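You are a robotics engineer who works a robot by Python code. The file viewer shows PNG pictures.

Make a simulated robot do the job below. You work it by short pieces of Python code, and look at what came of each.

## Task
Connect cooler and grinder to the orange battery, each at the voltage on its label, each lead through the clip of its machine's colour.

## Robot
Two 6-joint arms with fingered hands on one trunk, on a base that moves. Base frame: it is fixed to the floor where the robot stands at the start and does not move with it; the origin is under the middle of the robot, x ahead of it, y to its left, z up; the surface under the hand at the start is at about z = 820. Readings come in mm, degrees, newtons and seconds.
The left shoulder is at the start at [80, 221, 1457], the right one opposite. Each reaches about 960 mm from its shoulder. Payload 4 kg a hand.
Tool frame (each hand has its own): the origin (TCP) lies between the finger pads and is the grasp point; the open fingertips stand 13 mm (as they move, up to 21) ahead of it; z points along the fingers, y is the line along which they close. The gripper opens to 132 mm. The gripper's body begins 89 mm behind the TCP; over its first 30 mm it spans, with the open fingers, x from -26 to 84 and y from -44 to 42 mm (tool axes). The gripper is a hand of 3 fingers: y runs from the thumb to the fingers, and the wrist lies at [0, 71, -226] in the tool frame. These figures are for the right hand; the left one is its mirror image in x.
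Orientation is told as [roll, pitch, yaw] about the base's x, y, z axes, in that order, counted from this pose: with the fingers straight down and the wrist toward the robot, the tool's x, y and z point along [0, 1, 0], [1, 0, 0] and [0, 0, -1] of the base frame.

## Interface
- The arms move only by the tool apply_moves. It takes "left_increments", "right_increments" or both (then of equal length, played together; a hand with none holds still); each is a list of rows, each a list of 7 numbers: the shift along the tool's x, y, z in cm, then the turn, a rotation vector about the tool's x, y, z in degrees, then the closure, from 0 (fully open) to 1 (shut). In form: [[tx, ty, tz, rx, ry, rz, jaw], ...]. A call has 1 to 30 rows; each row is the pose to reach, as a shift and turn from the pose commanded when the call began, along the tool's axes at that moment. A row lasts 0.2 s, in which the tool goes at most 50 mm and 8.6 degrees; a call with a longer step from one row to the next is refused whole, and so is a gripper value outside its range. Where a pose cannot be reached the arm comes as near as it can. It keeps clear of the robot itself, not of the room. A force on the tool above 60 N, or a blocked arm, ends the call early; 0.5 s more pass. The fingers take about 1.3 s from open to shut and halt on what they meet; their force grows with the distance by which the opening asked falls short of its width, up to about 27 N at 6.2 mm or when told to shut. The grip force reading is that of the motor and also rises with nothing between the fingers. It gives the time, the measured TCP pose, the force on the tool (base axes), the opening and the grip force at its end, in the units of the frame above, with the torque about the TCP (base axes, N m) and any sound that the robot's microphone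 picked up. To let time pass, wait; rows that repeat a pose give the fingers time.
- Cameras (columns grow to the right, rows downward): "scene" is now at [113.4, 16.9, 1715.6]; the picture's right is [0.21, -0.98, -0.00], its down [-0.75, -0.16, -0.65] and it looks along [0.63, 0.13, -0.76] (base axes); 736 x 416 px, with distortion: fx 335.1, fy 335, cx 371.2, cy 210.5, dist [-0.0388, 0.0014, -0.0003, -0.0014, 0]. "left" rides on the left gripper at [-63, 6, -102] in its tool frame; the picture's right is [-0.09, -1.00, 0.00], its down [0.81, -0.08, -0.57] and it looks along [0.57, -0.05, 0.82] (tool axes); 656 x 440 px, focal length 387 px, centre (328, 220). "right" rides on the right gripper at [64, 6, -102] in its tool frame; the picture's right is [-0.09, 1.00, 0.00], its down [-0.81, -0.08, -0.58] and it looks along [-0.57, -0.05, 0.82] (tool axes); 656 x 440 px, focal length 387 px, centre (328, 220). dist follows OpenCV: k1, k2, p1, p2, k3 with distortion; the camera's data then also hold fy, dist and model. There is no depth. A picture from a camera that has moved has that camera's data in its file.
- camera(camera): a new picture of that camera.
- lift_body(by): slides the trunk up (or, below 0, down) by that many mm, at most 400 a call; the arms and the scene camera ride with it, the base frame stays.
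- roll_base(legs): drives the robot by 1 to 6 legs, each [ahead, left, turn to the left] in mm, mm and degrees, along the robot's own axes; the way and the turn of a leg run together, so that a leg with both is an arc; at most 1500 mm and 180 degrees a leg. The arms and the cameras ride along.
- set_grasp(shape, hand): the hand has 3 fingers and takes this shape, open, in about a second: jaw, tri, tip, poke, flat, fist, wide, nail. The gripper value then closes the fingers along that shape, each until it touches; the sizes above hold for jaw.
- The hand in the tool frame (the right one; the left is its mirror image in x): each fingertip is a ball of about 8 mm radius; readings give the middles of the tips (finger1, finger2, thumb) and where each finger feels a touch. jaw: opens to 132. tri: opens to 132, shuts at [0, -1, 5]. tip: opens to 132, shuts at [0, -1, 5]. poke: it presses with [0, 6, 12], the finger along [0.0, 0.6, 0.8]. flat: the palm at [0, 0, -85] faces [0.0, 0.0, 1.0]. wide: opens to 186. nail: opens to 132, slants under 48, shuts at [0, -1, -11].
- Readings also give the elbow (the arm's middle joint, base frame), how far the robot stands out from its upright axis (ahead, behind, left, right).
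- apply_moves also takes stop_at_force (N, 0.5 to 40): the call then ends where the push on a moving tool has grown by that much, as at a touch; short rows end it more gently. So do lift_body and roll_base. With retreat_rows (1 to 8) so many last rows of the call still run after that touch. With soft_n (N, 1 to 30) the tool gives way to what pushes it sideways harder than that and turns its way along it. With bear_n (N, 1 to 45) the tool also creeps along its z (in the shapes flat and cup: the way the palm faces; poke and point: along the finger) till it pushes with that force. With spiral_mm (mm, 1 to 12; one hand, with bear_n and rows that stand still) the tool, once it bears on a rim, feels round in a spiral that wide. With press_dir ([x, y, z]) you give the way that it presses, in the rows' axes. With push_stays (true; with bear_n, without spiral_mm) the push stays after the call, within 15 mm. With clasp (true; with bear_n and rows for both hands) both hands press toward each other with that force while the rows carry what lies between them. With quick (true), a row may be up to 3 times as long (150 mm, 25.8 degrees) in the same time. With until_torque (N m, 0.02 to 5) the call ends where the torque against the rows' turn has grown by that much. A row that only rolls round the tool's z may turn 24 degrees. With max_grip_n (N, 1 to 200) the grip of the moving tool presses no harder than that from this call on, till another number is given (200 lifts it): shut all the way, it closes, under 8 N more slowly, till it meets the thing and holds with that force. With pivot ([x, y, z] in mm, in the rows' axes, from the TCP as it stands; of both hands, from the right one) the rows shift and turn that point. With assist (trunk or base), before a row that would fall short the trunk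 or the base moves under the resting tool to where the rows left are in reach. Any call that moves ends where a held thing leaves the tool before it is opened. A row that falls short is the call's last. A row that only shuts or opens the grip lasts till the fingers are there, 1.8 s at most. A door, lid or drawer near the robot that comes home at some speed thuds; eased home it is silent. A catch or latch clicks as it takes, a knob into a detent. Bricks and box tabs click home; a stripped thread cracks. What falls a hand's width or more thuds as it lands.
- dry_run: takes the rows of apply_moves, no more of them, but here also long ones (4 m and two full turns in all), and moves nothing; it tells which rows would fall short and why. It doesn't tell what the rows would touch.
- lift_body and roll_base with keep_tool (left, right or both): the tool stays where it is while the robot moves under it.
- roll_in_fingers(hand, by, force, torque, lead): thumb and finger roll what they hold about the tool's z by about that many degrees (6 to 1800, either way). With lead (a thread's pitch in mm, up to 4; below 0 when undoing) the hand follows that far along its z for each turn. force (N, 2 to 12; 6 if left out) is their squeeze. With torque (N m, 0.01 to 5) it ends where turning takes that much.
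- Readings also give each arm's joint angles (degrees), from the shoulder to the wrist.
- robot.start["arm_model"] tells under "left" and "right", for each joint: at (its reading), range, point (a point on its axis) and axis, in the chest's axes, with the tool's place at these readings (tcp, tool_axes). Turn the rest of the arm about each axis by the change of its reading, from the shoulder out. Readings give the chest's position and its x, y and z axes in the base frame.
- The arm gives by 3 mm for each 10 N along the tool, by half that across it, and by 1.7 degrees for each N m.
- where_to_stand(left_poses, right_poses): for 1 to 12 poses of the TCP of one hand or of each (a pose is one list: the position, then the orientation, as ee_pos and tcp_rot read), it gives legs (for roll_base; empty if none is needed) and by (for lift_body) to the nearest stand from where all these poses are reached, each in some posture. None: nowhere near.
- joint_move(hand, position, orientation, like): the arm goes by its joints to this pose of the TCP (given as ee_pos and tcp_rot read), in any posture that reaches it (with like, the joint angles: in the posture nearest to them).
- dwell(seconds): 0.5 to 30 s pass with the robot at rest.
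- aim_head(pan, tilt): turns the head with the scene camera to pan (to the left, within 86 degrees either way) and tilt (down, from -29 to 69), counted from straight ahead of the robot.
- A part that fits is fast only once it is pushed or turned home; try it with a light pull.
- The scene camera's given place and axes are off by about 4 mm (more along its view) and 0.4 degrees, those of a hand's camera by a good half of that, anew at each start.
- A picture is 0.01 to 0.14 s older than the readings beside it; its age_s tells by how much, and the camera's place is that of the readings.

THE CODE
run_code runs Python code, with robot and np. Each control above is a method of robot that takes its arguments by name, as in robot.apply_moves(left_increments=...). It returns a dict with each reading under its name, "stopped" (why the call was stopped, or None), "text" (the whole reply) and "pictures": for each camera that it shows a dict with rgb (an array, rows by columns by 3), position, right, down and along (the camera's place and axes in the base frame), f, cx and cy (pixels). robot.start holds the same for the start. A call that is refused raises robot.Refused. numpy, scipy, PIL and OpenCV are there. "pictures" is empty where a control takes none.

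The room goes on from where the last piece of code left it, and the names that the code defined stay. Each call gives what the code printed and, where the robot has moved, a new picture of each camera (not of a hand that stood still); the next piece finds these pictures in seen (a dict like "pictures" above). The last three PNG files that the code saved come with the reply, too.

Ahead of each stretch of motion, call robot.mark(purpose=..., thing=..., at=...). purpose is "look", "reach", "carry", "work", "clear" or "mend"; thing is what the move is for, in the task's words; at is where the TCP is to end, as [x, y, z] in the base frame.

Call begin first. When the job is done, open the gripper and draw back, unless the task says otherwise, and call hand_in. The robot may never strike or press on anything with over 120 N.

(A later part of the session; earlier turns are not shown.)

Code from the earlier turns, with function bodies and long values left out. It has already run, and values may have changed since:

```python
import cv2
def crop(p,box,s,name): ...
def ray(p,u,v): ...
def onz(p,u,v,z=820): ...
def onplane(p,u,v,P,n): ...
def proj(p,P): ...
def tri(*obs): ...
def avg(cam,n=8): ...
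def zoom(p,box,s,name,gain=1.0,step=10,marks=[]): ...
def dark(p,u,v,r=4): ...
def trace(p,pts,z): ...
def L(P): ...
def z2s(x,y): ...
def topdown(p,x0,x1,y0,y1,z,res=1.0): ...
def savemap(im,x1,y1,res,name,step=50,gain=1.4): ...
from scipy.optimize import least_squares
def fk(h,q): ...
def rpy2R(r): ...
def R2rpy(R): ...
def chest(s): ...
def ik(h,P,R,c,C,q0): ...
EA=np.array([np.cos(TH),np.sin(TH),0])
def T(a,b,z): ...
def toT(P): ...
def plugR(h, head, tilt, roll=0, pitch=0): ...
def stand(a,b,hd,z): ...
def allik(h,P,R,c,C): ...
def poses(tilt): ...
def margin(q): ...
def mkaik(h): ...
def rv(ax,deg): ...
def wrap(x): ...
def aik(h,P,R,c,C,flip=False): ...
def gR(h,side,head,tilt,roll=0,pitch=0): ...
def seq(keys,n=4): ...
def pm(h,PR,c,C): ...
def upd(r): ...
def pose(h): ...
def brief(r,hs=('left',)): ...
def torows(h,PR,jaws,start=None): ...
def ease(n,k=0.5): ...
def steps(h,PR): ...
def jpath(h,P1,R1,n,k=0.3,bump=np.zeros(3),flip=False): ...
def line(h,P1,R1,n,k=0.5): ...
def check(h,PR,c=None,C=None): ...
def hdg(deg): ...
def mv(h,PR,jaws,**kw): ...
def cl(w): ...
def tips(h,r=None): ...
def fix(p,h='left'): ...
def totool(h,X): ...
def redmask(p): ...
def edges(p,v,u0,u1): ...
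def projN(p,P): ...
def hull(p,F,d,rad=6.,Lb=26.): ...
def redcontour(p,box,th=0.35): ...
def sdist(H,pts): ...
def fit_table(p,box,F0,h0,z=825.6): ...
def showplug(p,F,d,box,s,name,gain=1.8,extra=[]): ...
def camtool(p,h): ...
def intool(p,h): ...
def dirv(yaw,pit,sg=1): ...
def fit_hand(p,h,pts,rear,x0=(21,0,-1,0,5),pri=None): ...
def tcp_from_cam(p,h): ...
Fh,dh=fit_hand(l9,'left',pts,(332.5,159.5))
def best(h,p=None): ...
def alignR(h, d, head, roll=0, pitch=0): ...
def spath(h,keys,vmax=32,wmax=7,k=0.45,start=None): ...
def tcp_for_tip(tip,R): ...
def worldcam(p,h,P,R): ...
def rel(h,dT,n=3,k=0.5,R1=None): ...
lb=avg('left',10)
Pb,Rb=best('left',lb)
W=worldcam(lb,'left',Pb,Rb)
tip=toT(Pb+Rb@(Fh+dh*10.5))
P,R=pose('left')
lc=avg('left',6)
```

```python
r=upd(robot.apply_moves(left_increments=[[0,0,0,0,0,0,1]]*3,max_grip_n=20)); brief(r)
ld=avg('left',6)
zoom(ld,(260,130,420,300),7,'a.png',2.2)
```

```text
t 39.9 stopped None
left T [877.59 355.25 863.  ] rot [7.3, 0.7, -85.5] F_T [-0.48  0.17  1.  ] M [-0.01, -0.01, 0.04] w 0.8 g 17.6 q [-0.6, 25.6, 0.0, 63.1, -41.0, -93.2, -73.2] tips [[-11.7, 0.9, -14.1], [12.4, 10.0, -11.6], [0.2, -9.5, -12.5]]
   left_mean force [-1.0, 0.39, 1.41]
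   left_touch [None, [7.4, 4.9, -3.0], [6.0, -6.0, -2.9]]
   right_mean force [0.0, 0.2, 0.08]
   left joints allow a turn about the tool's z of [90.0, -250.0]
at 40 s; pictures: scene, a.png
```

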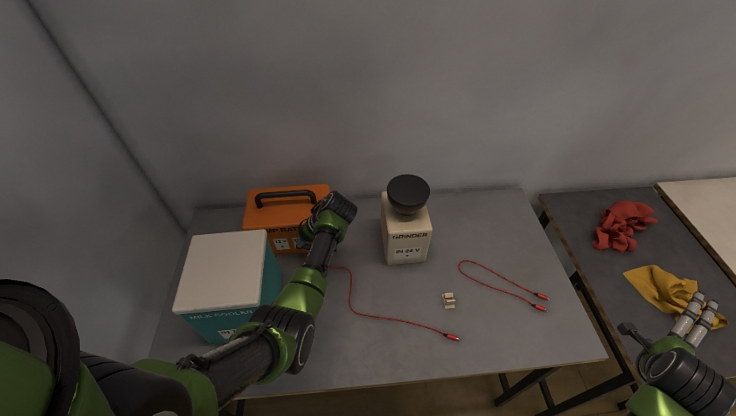

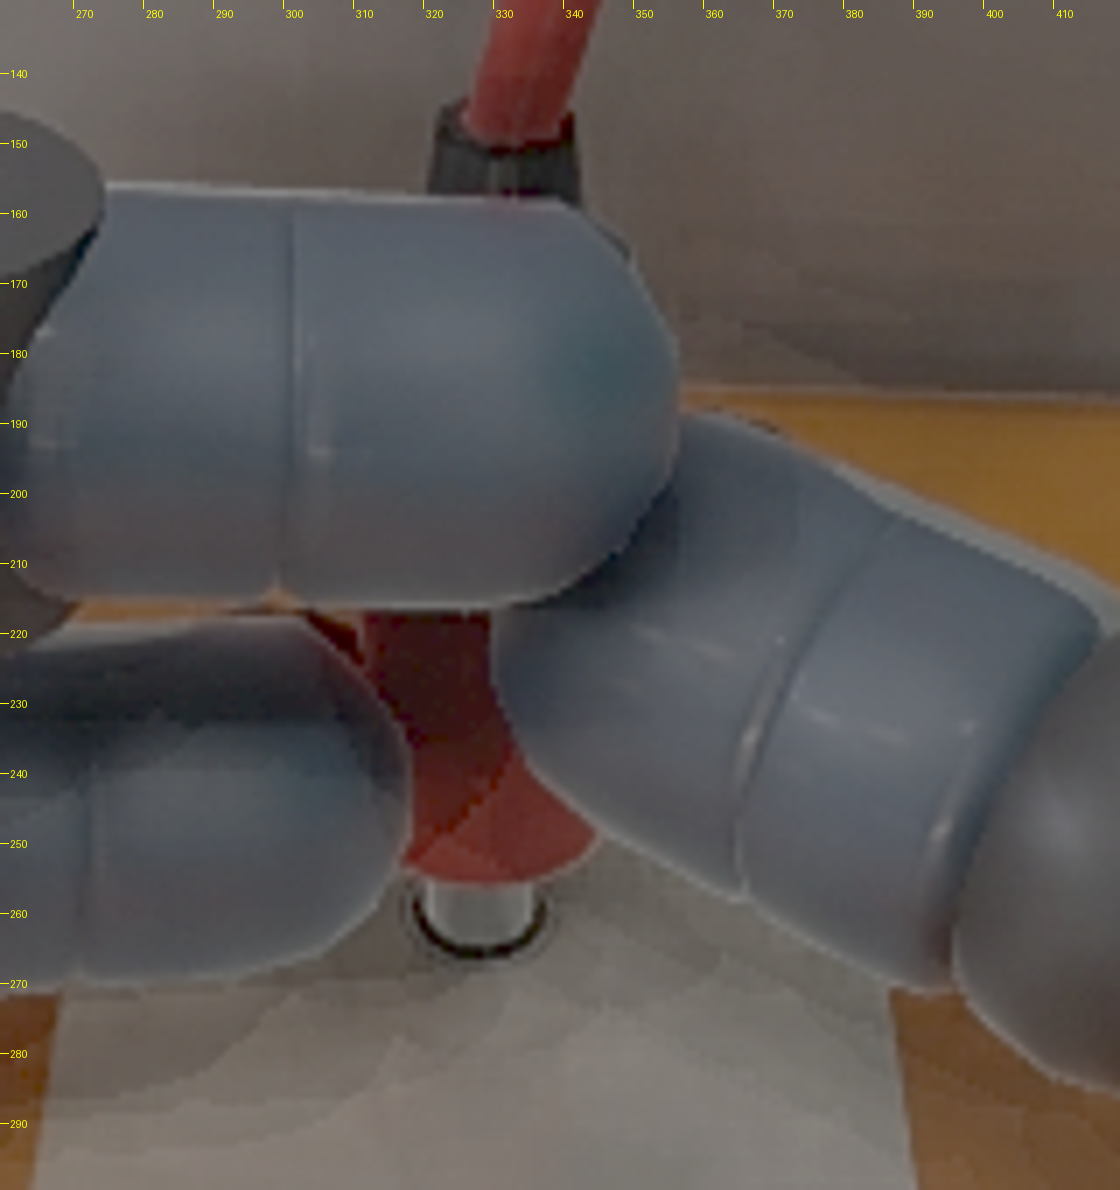

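```python
P,R=pose('left')
r=mv('left',[(P+T(a,0,0),R) for a in (1.2,2.4,3.6,4.8,6,7)],1,stop_at_force=14)
le=avg('left',6)
zoom(le,(260,130,420,300),7,'a.png',2.2)
print(toT(tcp_from_cam(le,'left')[0]))
```

```text
t 40.7 stopped stopped in row 2 (left hand): the held thing left the tool; the commanded pose is now the measured one
left T [878.68 353.59 865.2 ] rot [7.2, 0.7, -85.5] F_T [0.08 0.59 2.  ] M [0.0, 0.0, -0.01] w 0.0 g 19.4 q [-0.7, 25.7, 0.0, 63.0, -41.0, -93.2, -73.2] tips [[-12.4, 2.0, -14.3], [12.1, 1.4, -13.8], [0.5, -2.3, -16.3]]
   left joints allow a turn about the tool's z of [90.0, -250.0]
   stopped in row 2 (left hand) the held thing left the tool; the commanded pose is now the measured one
[877.8  354.46 867.11]
at 41 s; pictures: scene, a.png
```

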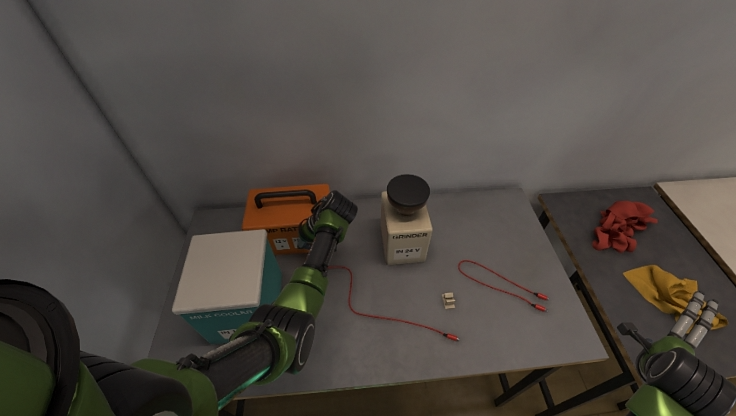

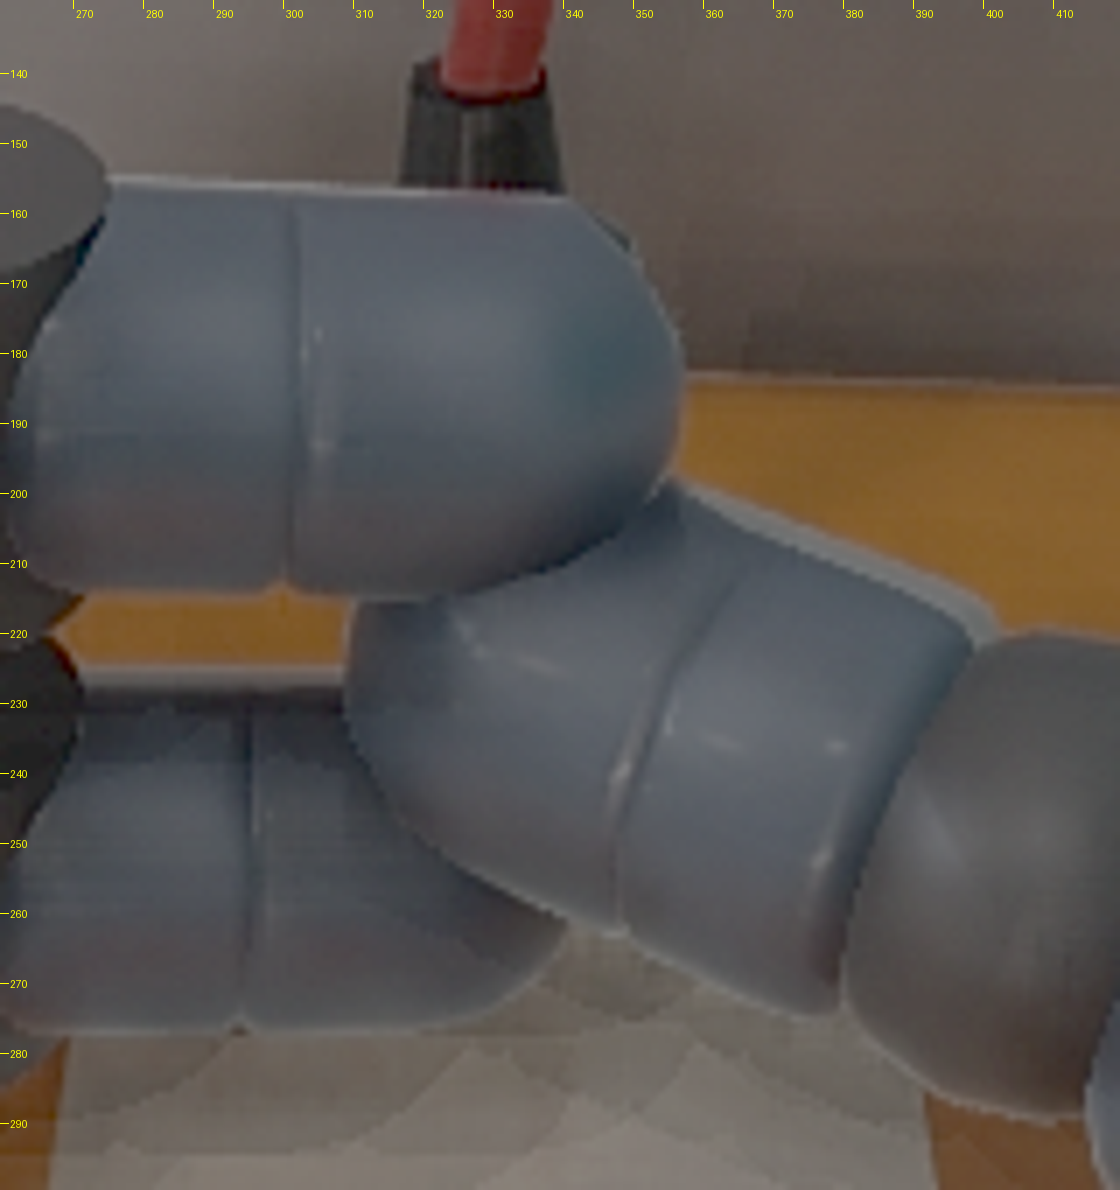

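```python
P,R=pose('left')
robot.mark(purpose='mend',thing='plug in the 24 V socket: regrip to press it home',at=list(P+T(-5,0,3)))
r=mv('left',[(P+T(-1,0,2.5),R),(P+T(-3,0,3),R),(P+T(-5,0,3),R)],[1,cl(22),cl(22)])
lf=avg('left',8)
zoom(lf,(260,120,420,320),7,'a.png',2.2)
print(toT(tcp_from_cam(lf,'left')[0]))
```

```text
t 41.8 stopped None
left T [874.26 355.19 867.6 ] rot [7.2, 0.7, -85.6] F_T [ 1.15 -0.46 -1.1 ] M [-0.01, 0.03, 0.01] w 22.0 g 0.0 q [-0.8, 25.0, 0.0, 64.7, -41.0, -94.0, -73.7] tips [[-11.7, 19.3, -11.5], [11.7, 19.3, -10.3], [-0.2, -20.4, -12.1]]
   left joints allow a turn about the tool's z of [90.0, -70.0]
[872.88 352.88 869.02]
at 42 s; pictures: scene, left, a.png
```

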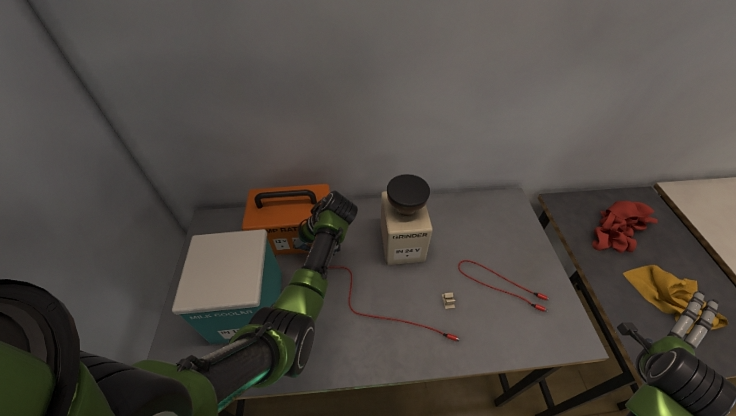

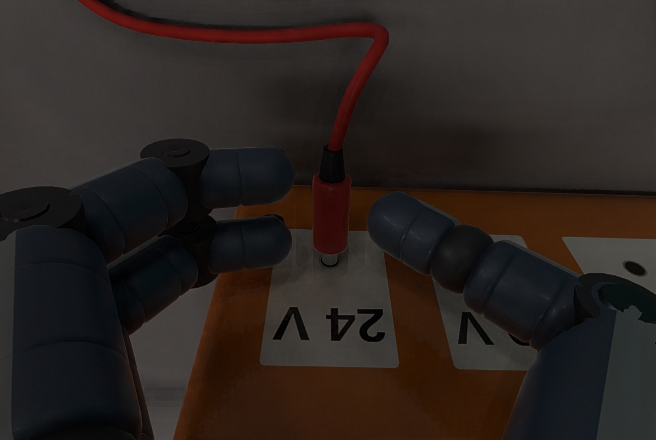

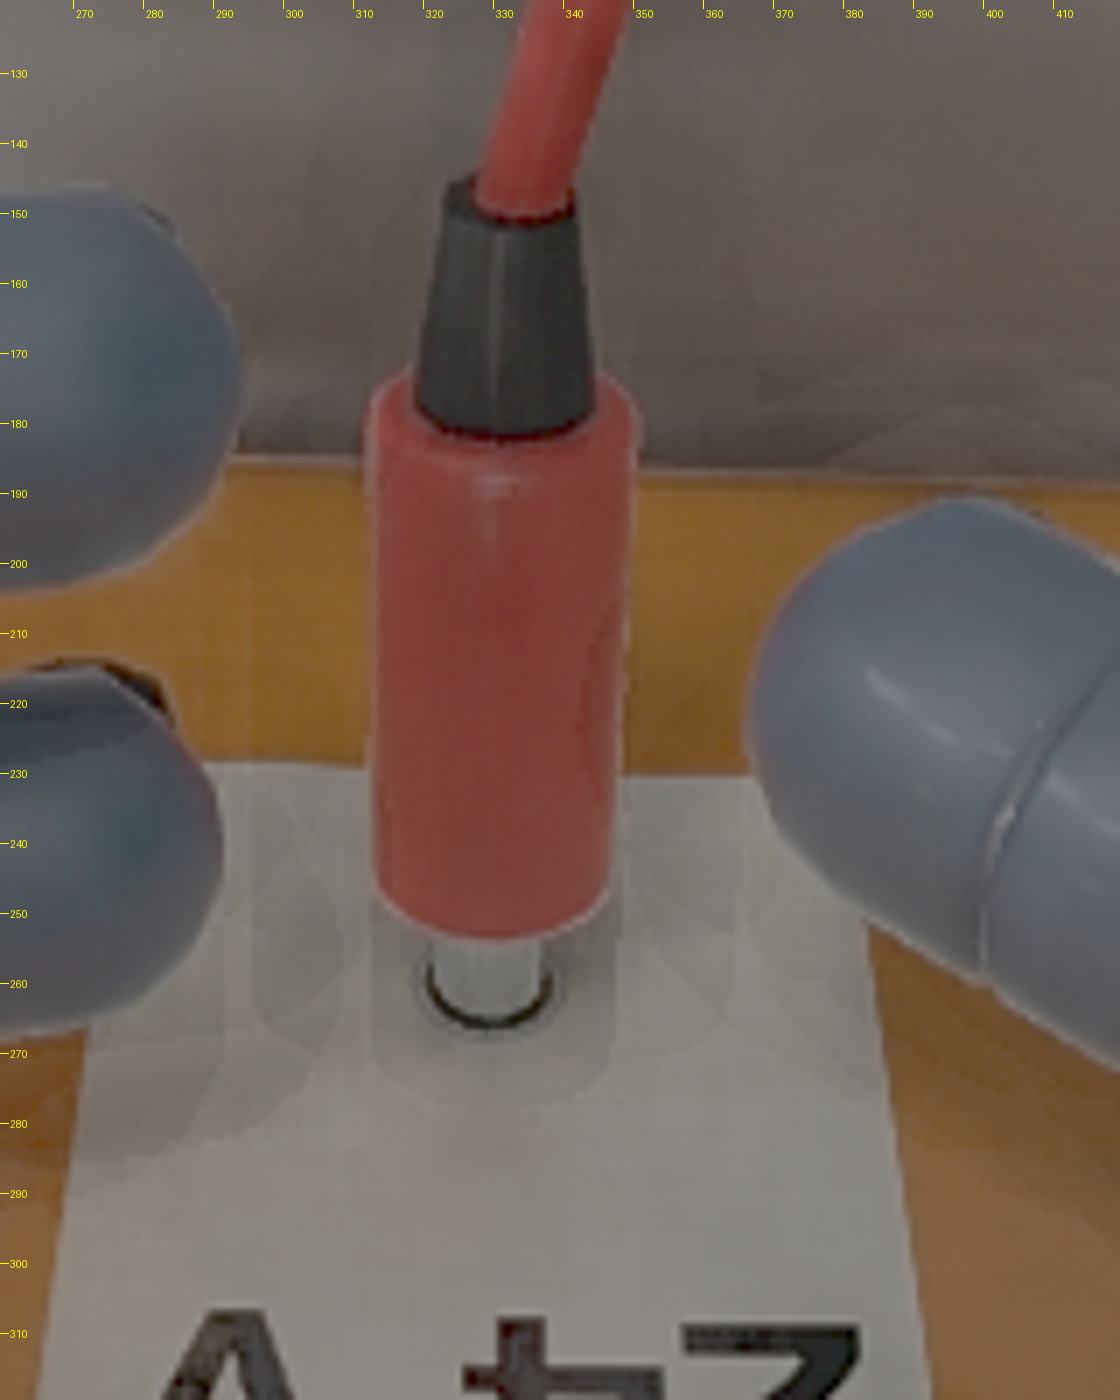

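```python
pts=[(311.7,181),(312,200),(312.2,220),(312.6,243),(350.6,181),(349.6,200),(348.4,220),(347,243),(316,249.7),(322,252.7),(329.5,254),(337,252.7),(343.5,249.3),(315,175.5),(347.5,175.5)]
Fs,ds=fit_hand(lf,'left',pts,(332.3,147.3),x0=(20,-2,4,-3,7))
q=intool(lf,'left'); showplug(q,Fs,ds,(280,130,380,290),7,'a.png',2.0)
Pb,Rb=best('left',lf); n=EA@Rb; print('wall normal in tool',n)
for dist in (24,26,28,30):
    X=np.array([onplane(q,*uv,n*dist,n) for uv in [(329.5,259.7),(399.5,367.5),(260,365.5),(633.7,268.3)]])
    print(dist,X[0],'w',np.linalg.norm(X[1]-X[2]),'sp',np.linalg.norm(X[3]-X[0])/2,'gap',(X[0]-Fs)@n,'off',X[0]-Fs-n*((X[0]-Fs)@n))
```

```text
fit [20.05, -2.28, 3.12, -4.19, 2.4] res [-0.1  0.1  0.1  0.3  0.2  0.1  0.  -0.  -0.3 -0.2 -0.1  0.1  0.1  0.3
 -0.1 -0.1  0.4 -1.5 -0.3]
wall normal in tool [ 0.99 -0.06  0.13]
24 [24.17 -2.6  -0.69] w 37.868046442802545 sp 53.34548980588047 gap 3.619078946891496 off [ 0.54 -0.12 -4.26]
26 [25.92 -2.78  1.34] w 38.62638909066025 sp 54.41378256958989 gap 5.619078946891511 off [ 0.31 -0.19 -2.49]
28 [27.68 -2.95  3.37] w 39.384731738517964 sp 55.4820753332993 gap 7.619078946891496 off [ 0.08 -0.25 -0.71]
30 [29.43 -3.12  5.39] w 40.14307438637567 sp 56.55036809700871 gap 9.619078946891497 off [-0.15 -0.31  1.07]
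at 42 s; pictures: a.png
```

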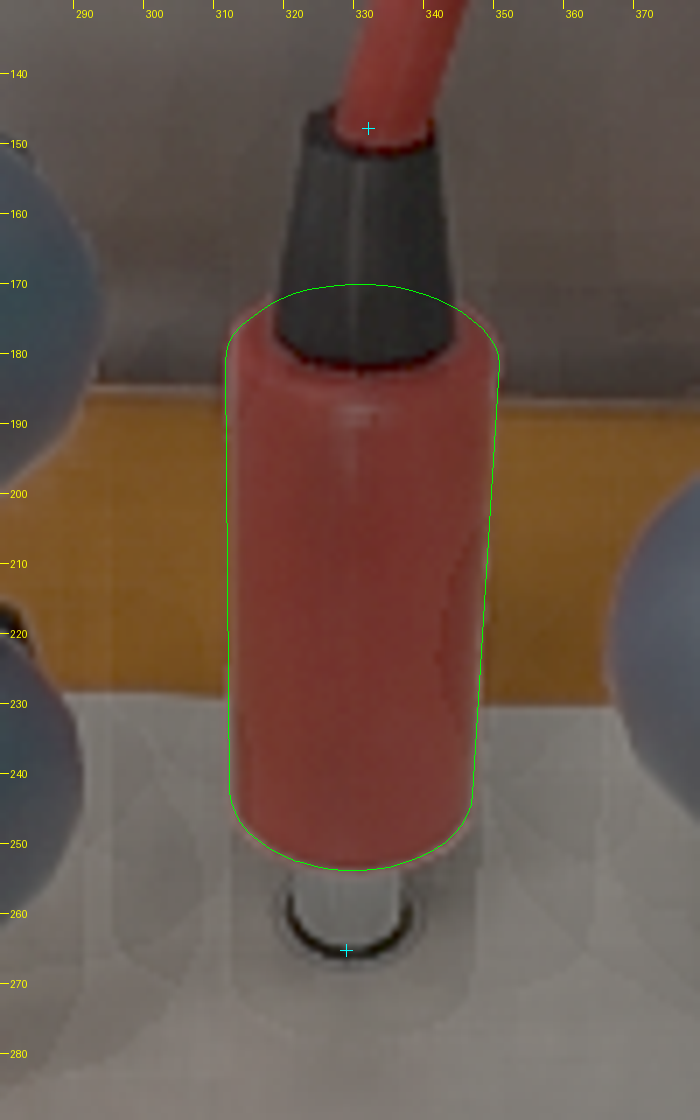

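```python
P,R=pose('left')
robot.mark(purpose='mend',thing='plug in the 24 V socket: regrip to press it home',at=list(P+T(1,0.8,-11.5)))
r=mv('left',[(P+T(*d),R) for d in [(0,.3,-4),(.5,.6,-9),(1,.8,-11.5),(1,.8,-11.5),(1,.8,-11.5),(1,.8,-11.5)]],[cl(22),cl(21),cl(19),1,1,1],max_grip_n=12)
lg=avg('left',6)
zoom(lg,(260,140,420,340),7,'a.png',2.2)
print(toT(tcp_from_cam(lg,'left')[0]))
```

```text
t 44.1 stopped None
left T [873.44 357.42 857.2 ] rot [7.2, 0.7, -85.5] F_T [-0.19  0.13  0.  ] M [0.02, 0.0, 0.01] w 5.5 g 12.3 q [-0.6, 25.1, 0.0, 62.4, -41.0, -92.3, -72.5] tips [[-11.8, 10.0, -11.6], [11.3, 12.6, -11.2], [0.1, -10.3, -12.9]]
   left_mean force [-0.51, -0.05, 0.03]
   left_touch [[-10.9, 5.1, -8.0], [11.0, 6.4, -9.9], [0.5, -5.1, -10.2]]
   right_mean force [0.15, 0.25, -0.38]
   left joints allow a turn about the tool's z of [90.0, -250.0]
[873.42 356.97 856.86]
at 44 s; pictures: scene, left, a.png
```

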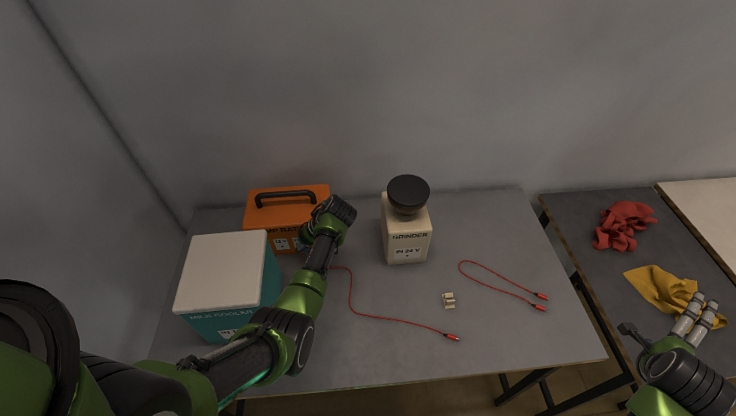

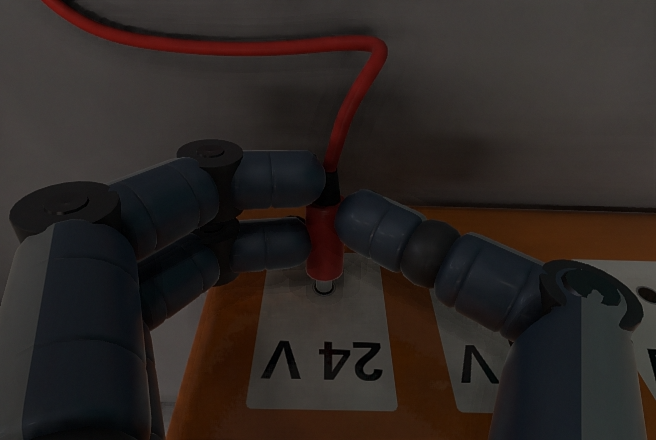

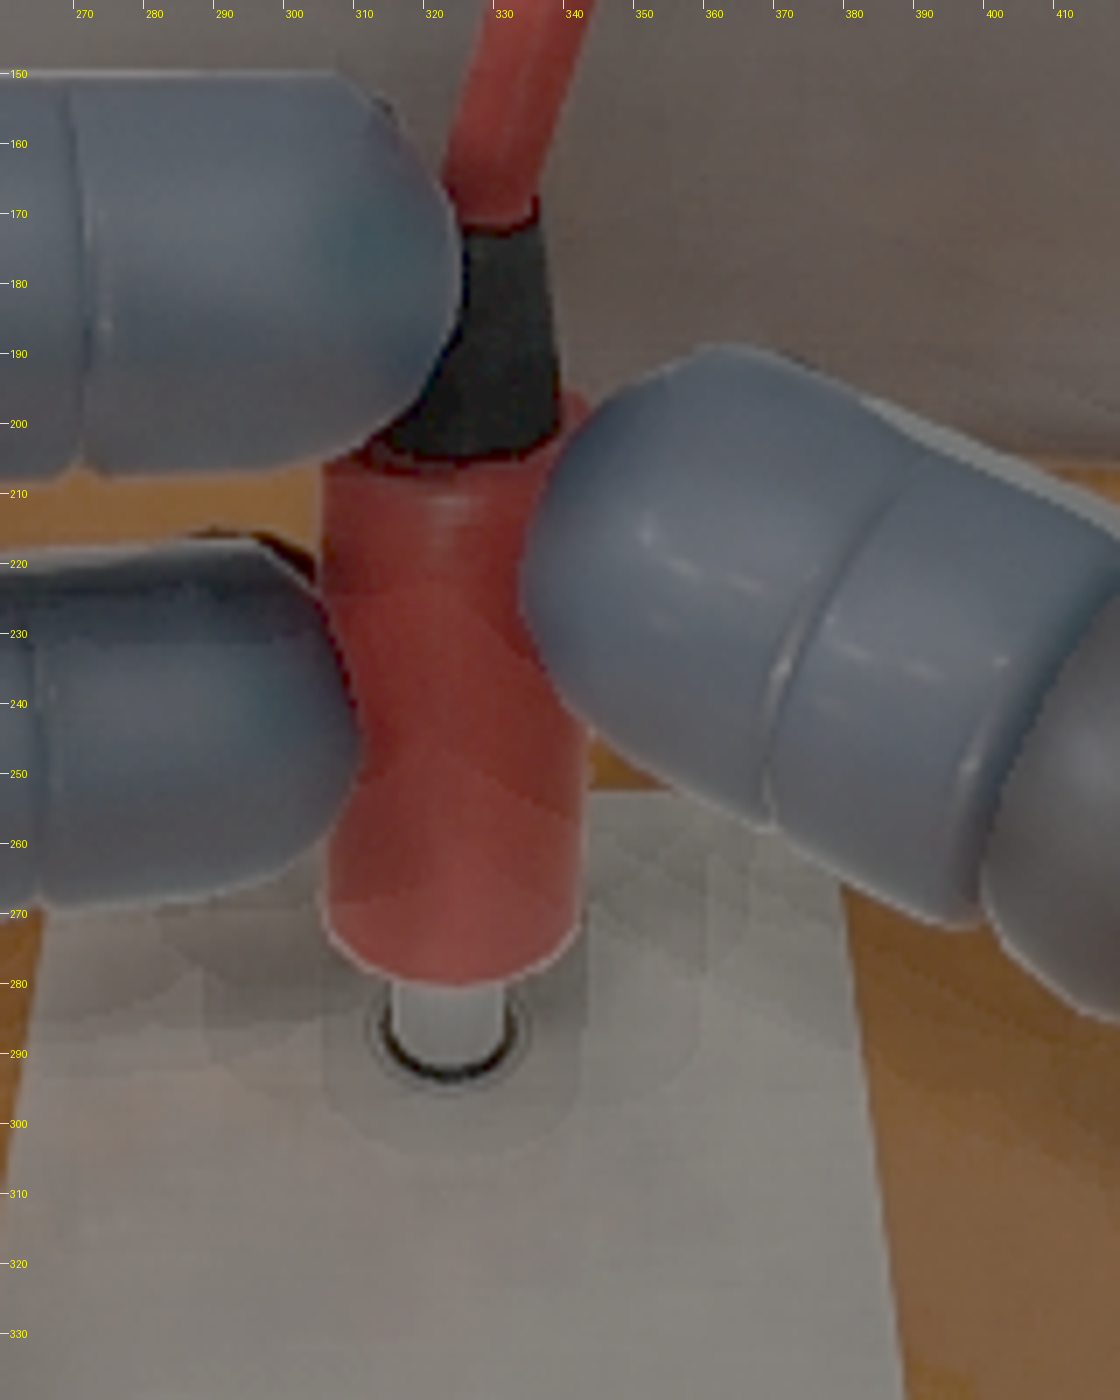

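```python
P,R=pose('left')
robot.mark(purpose='work',thing='plug into the battery, 24 V socket',at=list(P+T(9,0,0)))
r=mv('left',[(P+T(a,-0.4,0.3),R) for a in (0.3,0.6,2,3.5,5,6.5,8,9.5,11,12.5,14)],1,stop_at_force=16,max_grip_n=22)
lh=avg('left',6)
zoom(lh,(260,140,420,340),7,'a.png',2.2)
print(toT(tcp_from_cam(lh,'left')[0]))
```

```text
t 46.7 stopped stopped in row 10 (left hand): the force on the tool changed by as much as was asked; the commanded pose now lies on the row's line, as far along as the tool got
left T [875.33 355.66 854.2 ] rot [6.9, 1.0, -85.5] F_T [-5.06 -0.13  1.1 ] M [0.02, -0.08, 0.01] w 5.4 g 22.0 q [-0.6, 25.9, 0.0, 60.8, -41.0, -92.0, -72.2] tips [[-11.8, 10.0, -11.6], [12.4, 10.4, -10.9], [0.8, -9.0, -14.3]]
   left_touch [[-11.3, 5.1, -6.1], [11.2, 5.8, -10.1], [1.5, -3.8, -11.1]]
   left joints allow a turn about the tool's z of [90.0, -250.0]
   stopped in row 10 (left hand) the force on the tool changed by as much as was asked; the commanded pose now lies on the row's line, as far along as the tool got
[873.92 355.28 855.31]
at 47 s; pictures: scene, a.png
```

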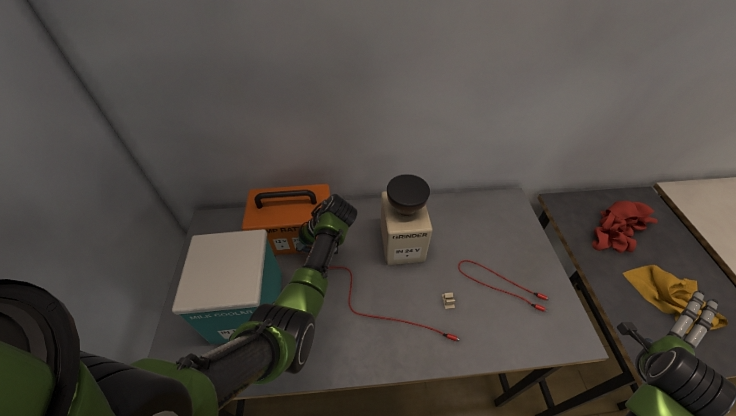

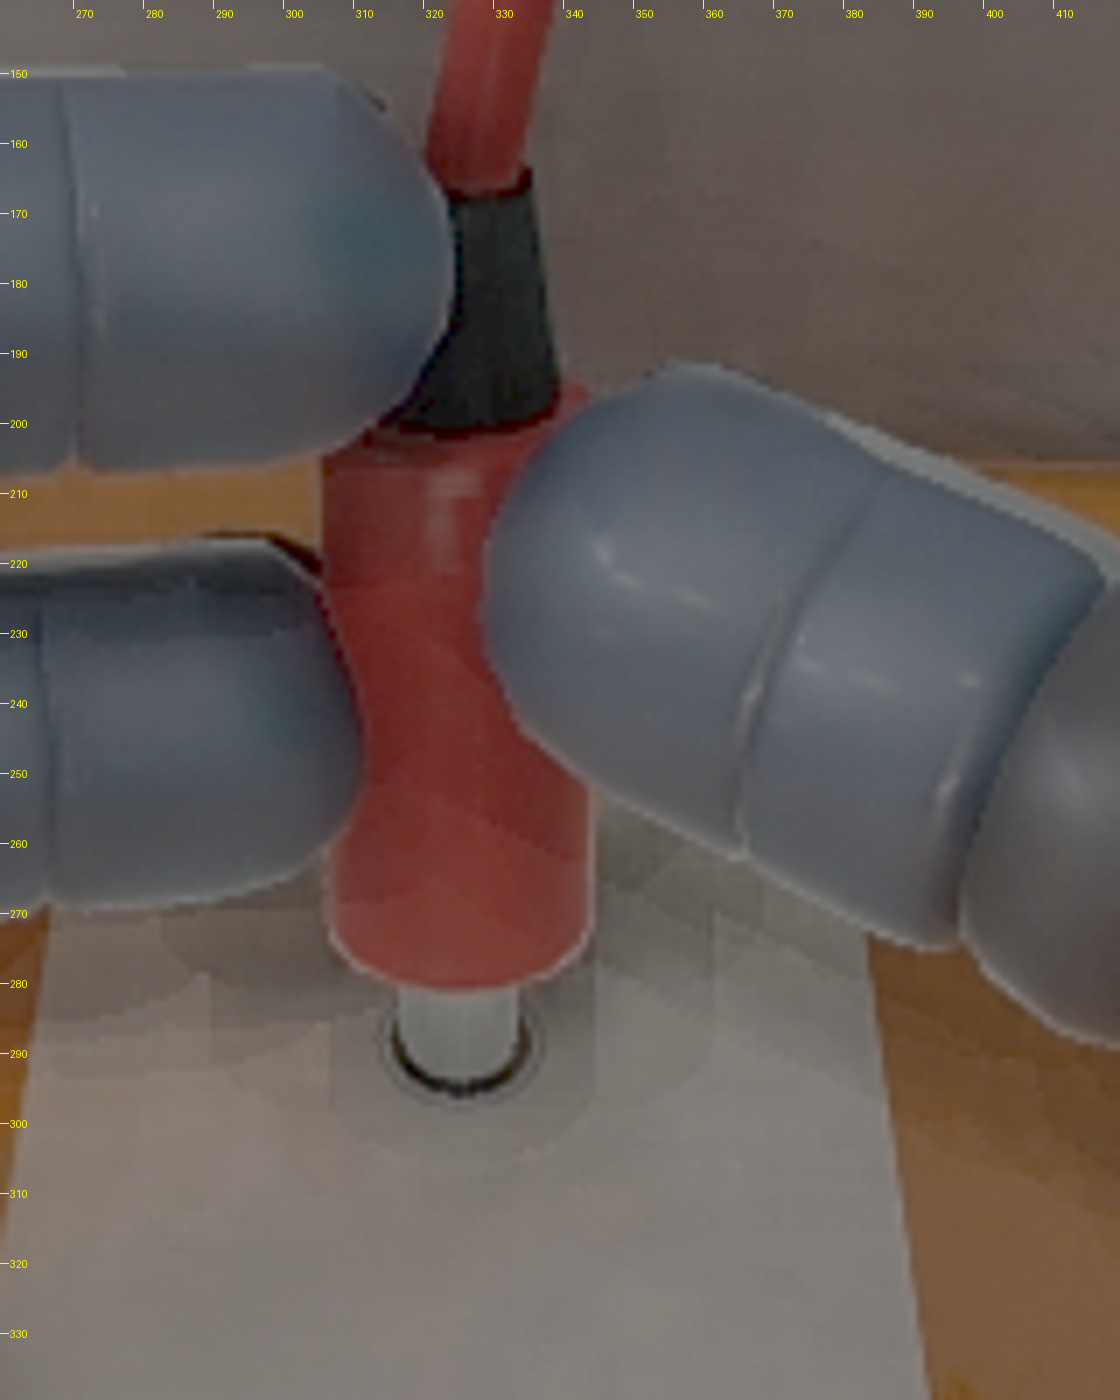

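```python
def ringfit(p,u0,v0):
    # centre of the dark ring round the pin from its lower half
    g=cv2.resize(p['rgb'].astype(np.float32).mean(2),None,fx=1,fy=1); from scipy.ndimage import map_coordinates
    out=[]
    for a in np.radians(np.linspace(0,180,13)):
        rs=np.linspace(3,13,101); val=map_coordinates(g,[v0+rs*np.sin(a),u0+rs*np.cos(a)],order=3); i=val.argmin(); out.append((u0+rs[i]*np.cos(a),v0+rs[i]*np.sin(a)))
    return np.array(out)
def seat(p,h,hole,dist,n,pts,rear):
    q=intool(p,h); Hc=onplane(q,*hole,n*dist,n); up=np.array([0,0,-1.]); up-=n*(up@n); up/=np.linalg.norm(up); lf_=np.cross(up,n)
    def pd(x):
        d=n+np.tan(np.radians(x[1]))*up+np.tan(np.radians(x[2]))*lf_; d/=np.linalg.norm(d); return Hc-d*x[0],d
    def f(x):
        F,d=pd(x); return np.r_[sdist(hull(q,F,d),pts),proj(q,F-d*36.5)-np.array(rear)]
    s=least_squares(f,[7,0,0.],jac=lambda x:np.stack([(f(x+e)-f(x-e))/(2*e.sum()) for e in np.diag([.05,.1,.1])],1))
    print('gap %.1f  pin-up pitch %.1f  yaw %.1f'%tuple(s.x),'res',np.round(s.fun,1),'hole',Hc); return pd(s.x),Hc
def walldist(p,h,n,uvA,uvB,true):
    q=intool(p,h); A,B=[onplane(q,*uv,n*25,n) for uv in (uvA,uvB)]; c=q['position']@n; return c+(25-c)*true/np.linalg.norm(A-B)
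D=walldist(lf,'left',n,(329.5,259.7),(633.7,268.3),112); print(D)
seat(lf,'left',(329.5,259.7),D,n,pts,(332.3,147.3))
for nm,p,c in [('lf',lf,(329.5,259.7)),('lg',lg,(323.5,286.5)),('lh',lh,(325,288.5)),('lc',lc,(329,259.5))]: print(nm,ringfit(p,*c)[[0,3,6,9,12]].round(1).tolist())
zoom(lh,(235,250,656,440),3.5,'a.png',2.2); zoom(lh,(300,255,350,305),20,'b.png',2.2,step=5)
```

```text
28.969630581231897
gap 7.2  pin-up pitch 7.6  yaw 1.2 res [-0.5 -0.3 -0.3 -0.1 -0.2 -0.3 -0.1  0.  -0.6 -0.3 -0.2  0.1  0.2 -0.
 -0.4 -0.3  0.2] hole [28.53 -3.03  4.35]
lf [[337.6, 259.7], [334.4, 264.6], [329.5, 265.8], [324.7, 264.5], [320.9, 259.7]]
lg [[332.4, 286.5], [328.9, 291.9], [323.5, 293.3], [318.5, 291.5], [314.6, 286.5]]
lh [[334.5, 288.5], [330.4, 293.9], [325.0, 295.5], [320.0, 293.5], [316.2, 288.5]]
lc [[337.4, 259.5], [334.4, 264.9], [329.0, 266.5], [323.8, 264.7], [320.0, 259.5]]
at 47 s; pictures: a.png, b.png
```

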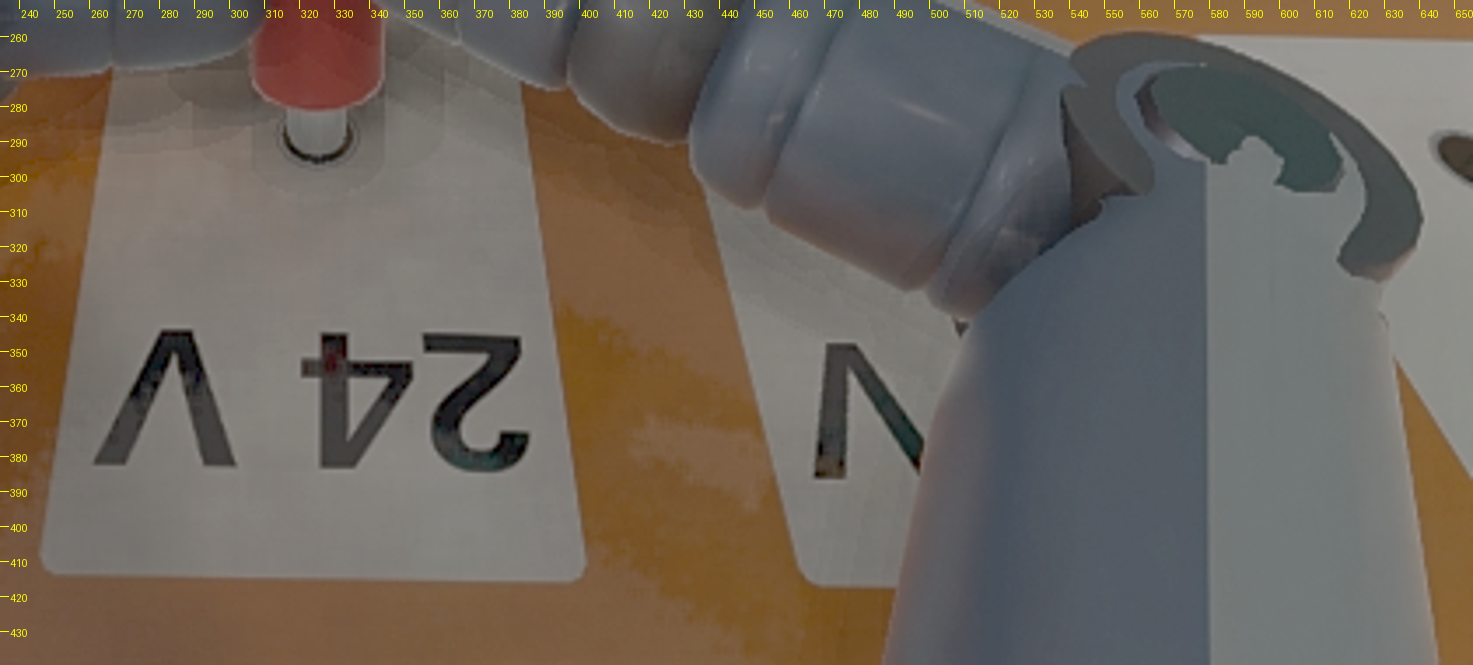

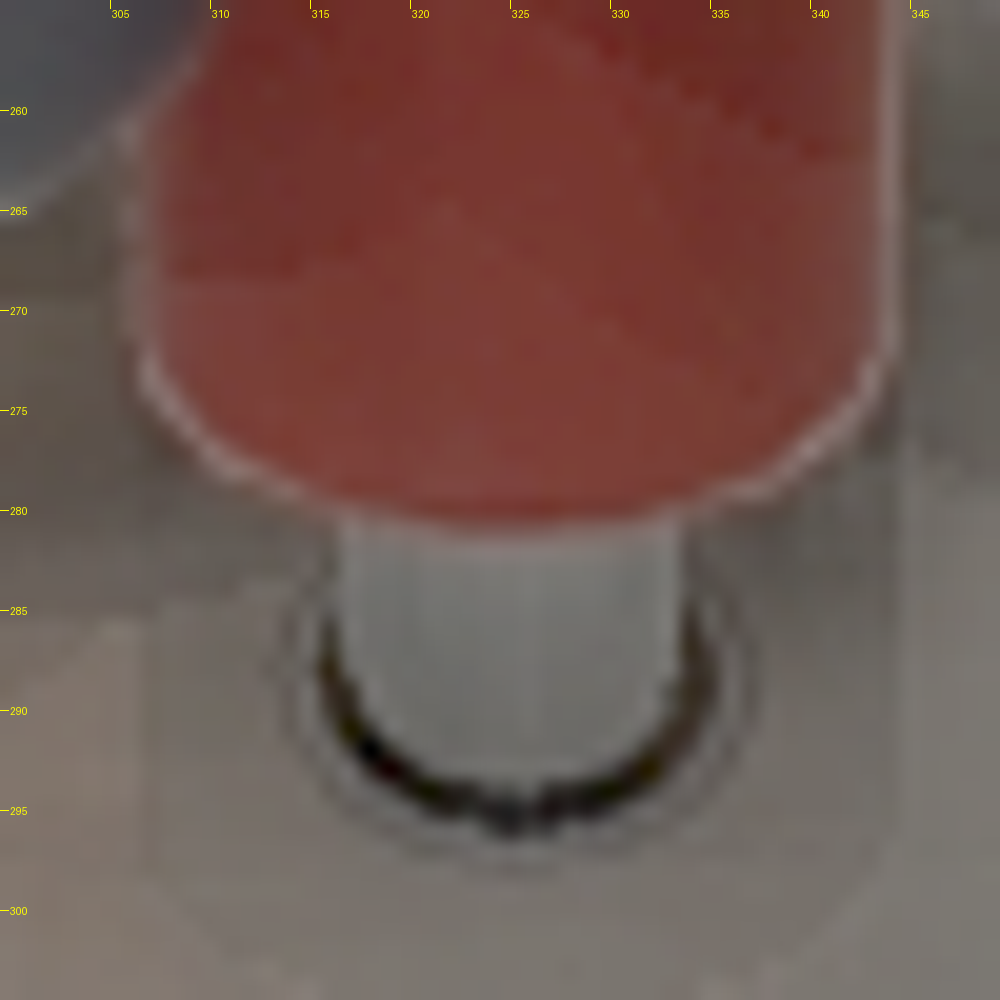

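```python
def nrm(h,p): return EA@best(h,p)[1]
nh=nrm('left',lh)
Dh=walldist(lh,'left',nh,(245.7,413.5),(402.3,416),39.7); print(Dh, 'label w in lf',[np.linalg.norm(np.subtract(*[onplane(intool(lf,'left'),*uv,n*D,n) for uv in [(399.5,367.5),(260,365.5)]]))])
print('lh'); seat(lh,'left',(325.2,288.3),Dh,nh,[(305.8,210),(305.8,220),(306.3,265),(344.2,255),(344,268),(309,276),(316,279.8),(325,281.2),(334,280),(341,276),(342,196)],(326,163))
zoom(lg,(235,250,500,440),4,'a.png',2.2); zoom(lc,(235,250,500,440),4,'b.png',2.2)
```

```text
26.75794853415404 label w in lf [np.float64(39.75238784972556)]
lh
gap 6.4  pin-up pitch 16.2  yaw 1.8 res [ 0.4  0.2 -0.2  0.2 -0.  -0.1  0.3  0.5  0.3  0.3  1.1 -0.2 -0.1] hole [ 28.2   -1.52 -10.52]
at 47 s; pictures: a.png, b.png
```

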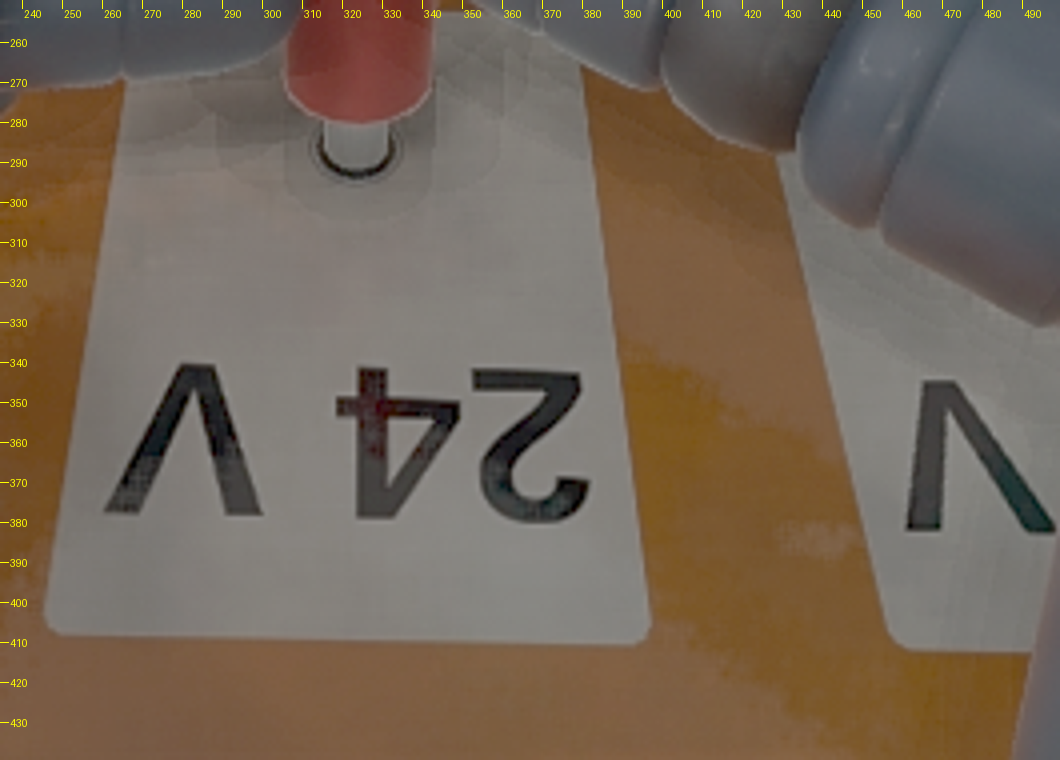

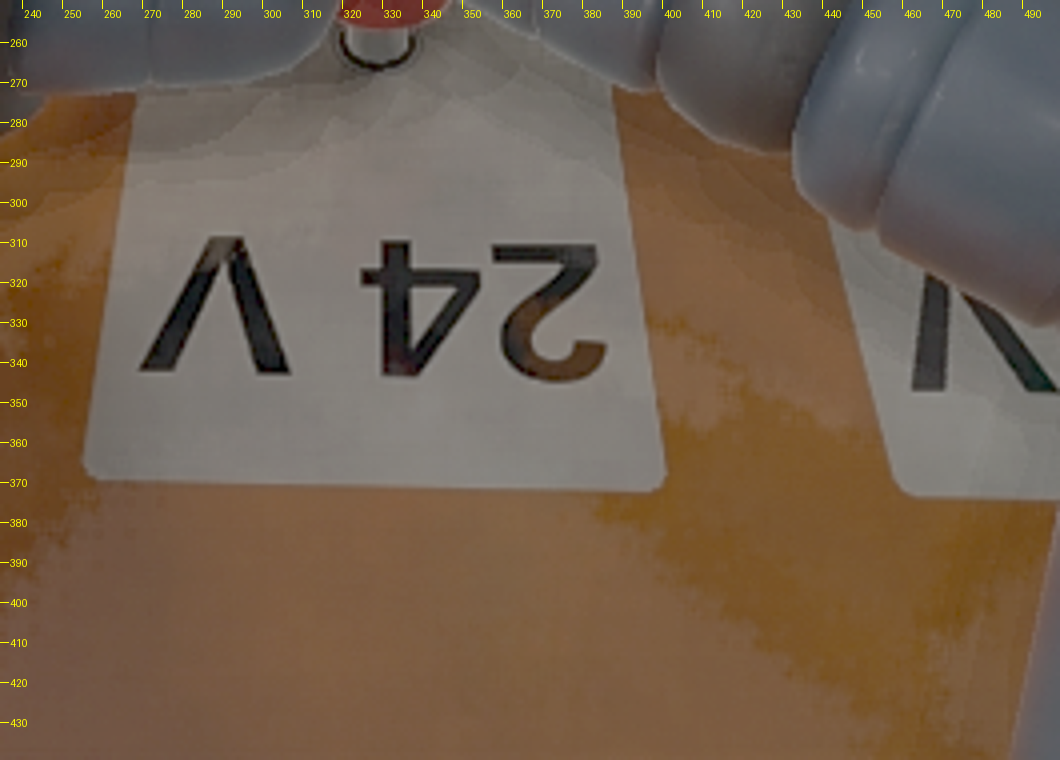

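```python
print('lc'); Dc=walldist(lc,'left',n,(254.8,369.3),(401.5,372.5),39.75); seat(lc,'left',(328.8,259.3),Dc,n,[(313.3,212),(313.3,222),(353.3,181),(347,249),(330,256.6),(320,254.5),(340,254.5)],(335.5,148))
print('lg'); Dg=walldist(lg,'left',n,(244.7,408),(397.5,410.7),39.75); seat(lg,'left',(323.5,286.2),Dg,n,[(305.7,210),(305.7,220),(305.9,265),(343.2,250),(342.5,268),(309,275.5),(316,279),(324,280.4),(333,279),(340,275)],(327.5,167))
P,R=pose('left')
robot.mark(purpose='mend',thing='plug cocked in the 24 V socket: straighten it',at=list(P+T(-1,-0.5,8)))
r=mv('left',[(P+T(*d),R) for d in [(-0.5,0,0),(-0.8,-.1,1.5),(-1.2,-.3,3.5),(-1.5,-.5,5.5),(-1.6,-.6,7),(-1.6,-.6,7.8)]],1,max_grip_n=5)
li=avg('left',8)
zoom(li,(240,140,420,420),5,'a.png',2.2)
print(toT(tcp_from_cam(li,'left')[0]))
```

```text
lc
gap 6.2  pin-up pitch 5.0  yaw -0.6 res [ 0.5  0.8  0.1 -0.3  0.1 -0.1  0.3  0.4 -0.1] hole [24.8  -2.42  0.22]
lg
gap 7.2  pin-up pitch 10.2  yaw 0.2 res [ 0.1  0.1  0.3  0.5  0.1 -0.3  0.1  0.2  0.1 -0.1 -0.1 -0.1] hole [29.47 -1.04 -8.32]
t 48.3 stopped None
left T [875.02 356.4  862.7 ] rot [6.9, 0.9, -85.5] F_T [-1.86  0.45 -0.7 ] M [-0.01, -0.01, 0.01] w 4.4 g 5.5 q [-0.6, 25.5, 0.0, 62.9, -41.0, -93.3, -73.3] tips [[-12.6, 10.8, -11.1], [12.2, 10.8, -10.3], [-0.6, -9.2, -13.4]]
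   left_touch [[-7.2, 5.3, -4.0], [7.7, 6.1, -3.3], [-0.1, -5.6, -7.4]]
   left joints allow a turn about the tool's z of [90.0, -250.0]
[873.69 356.3  863.88]
at 48 s; pictures: scene, left, a.png
```

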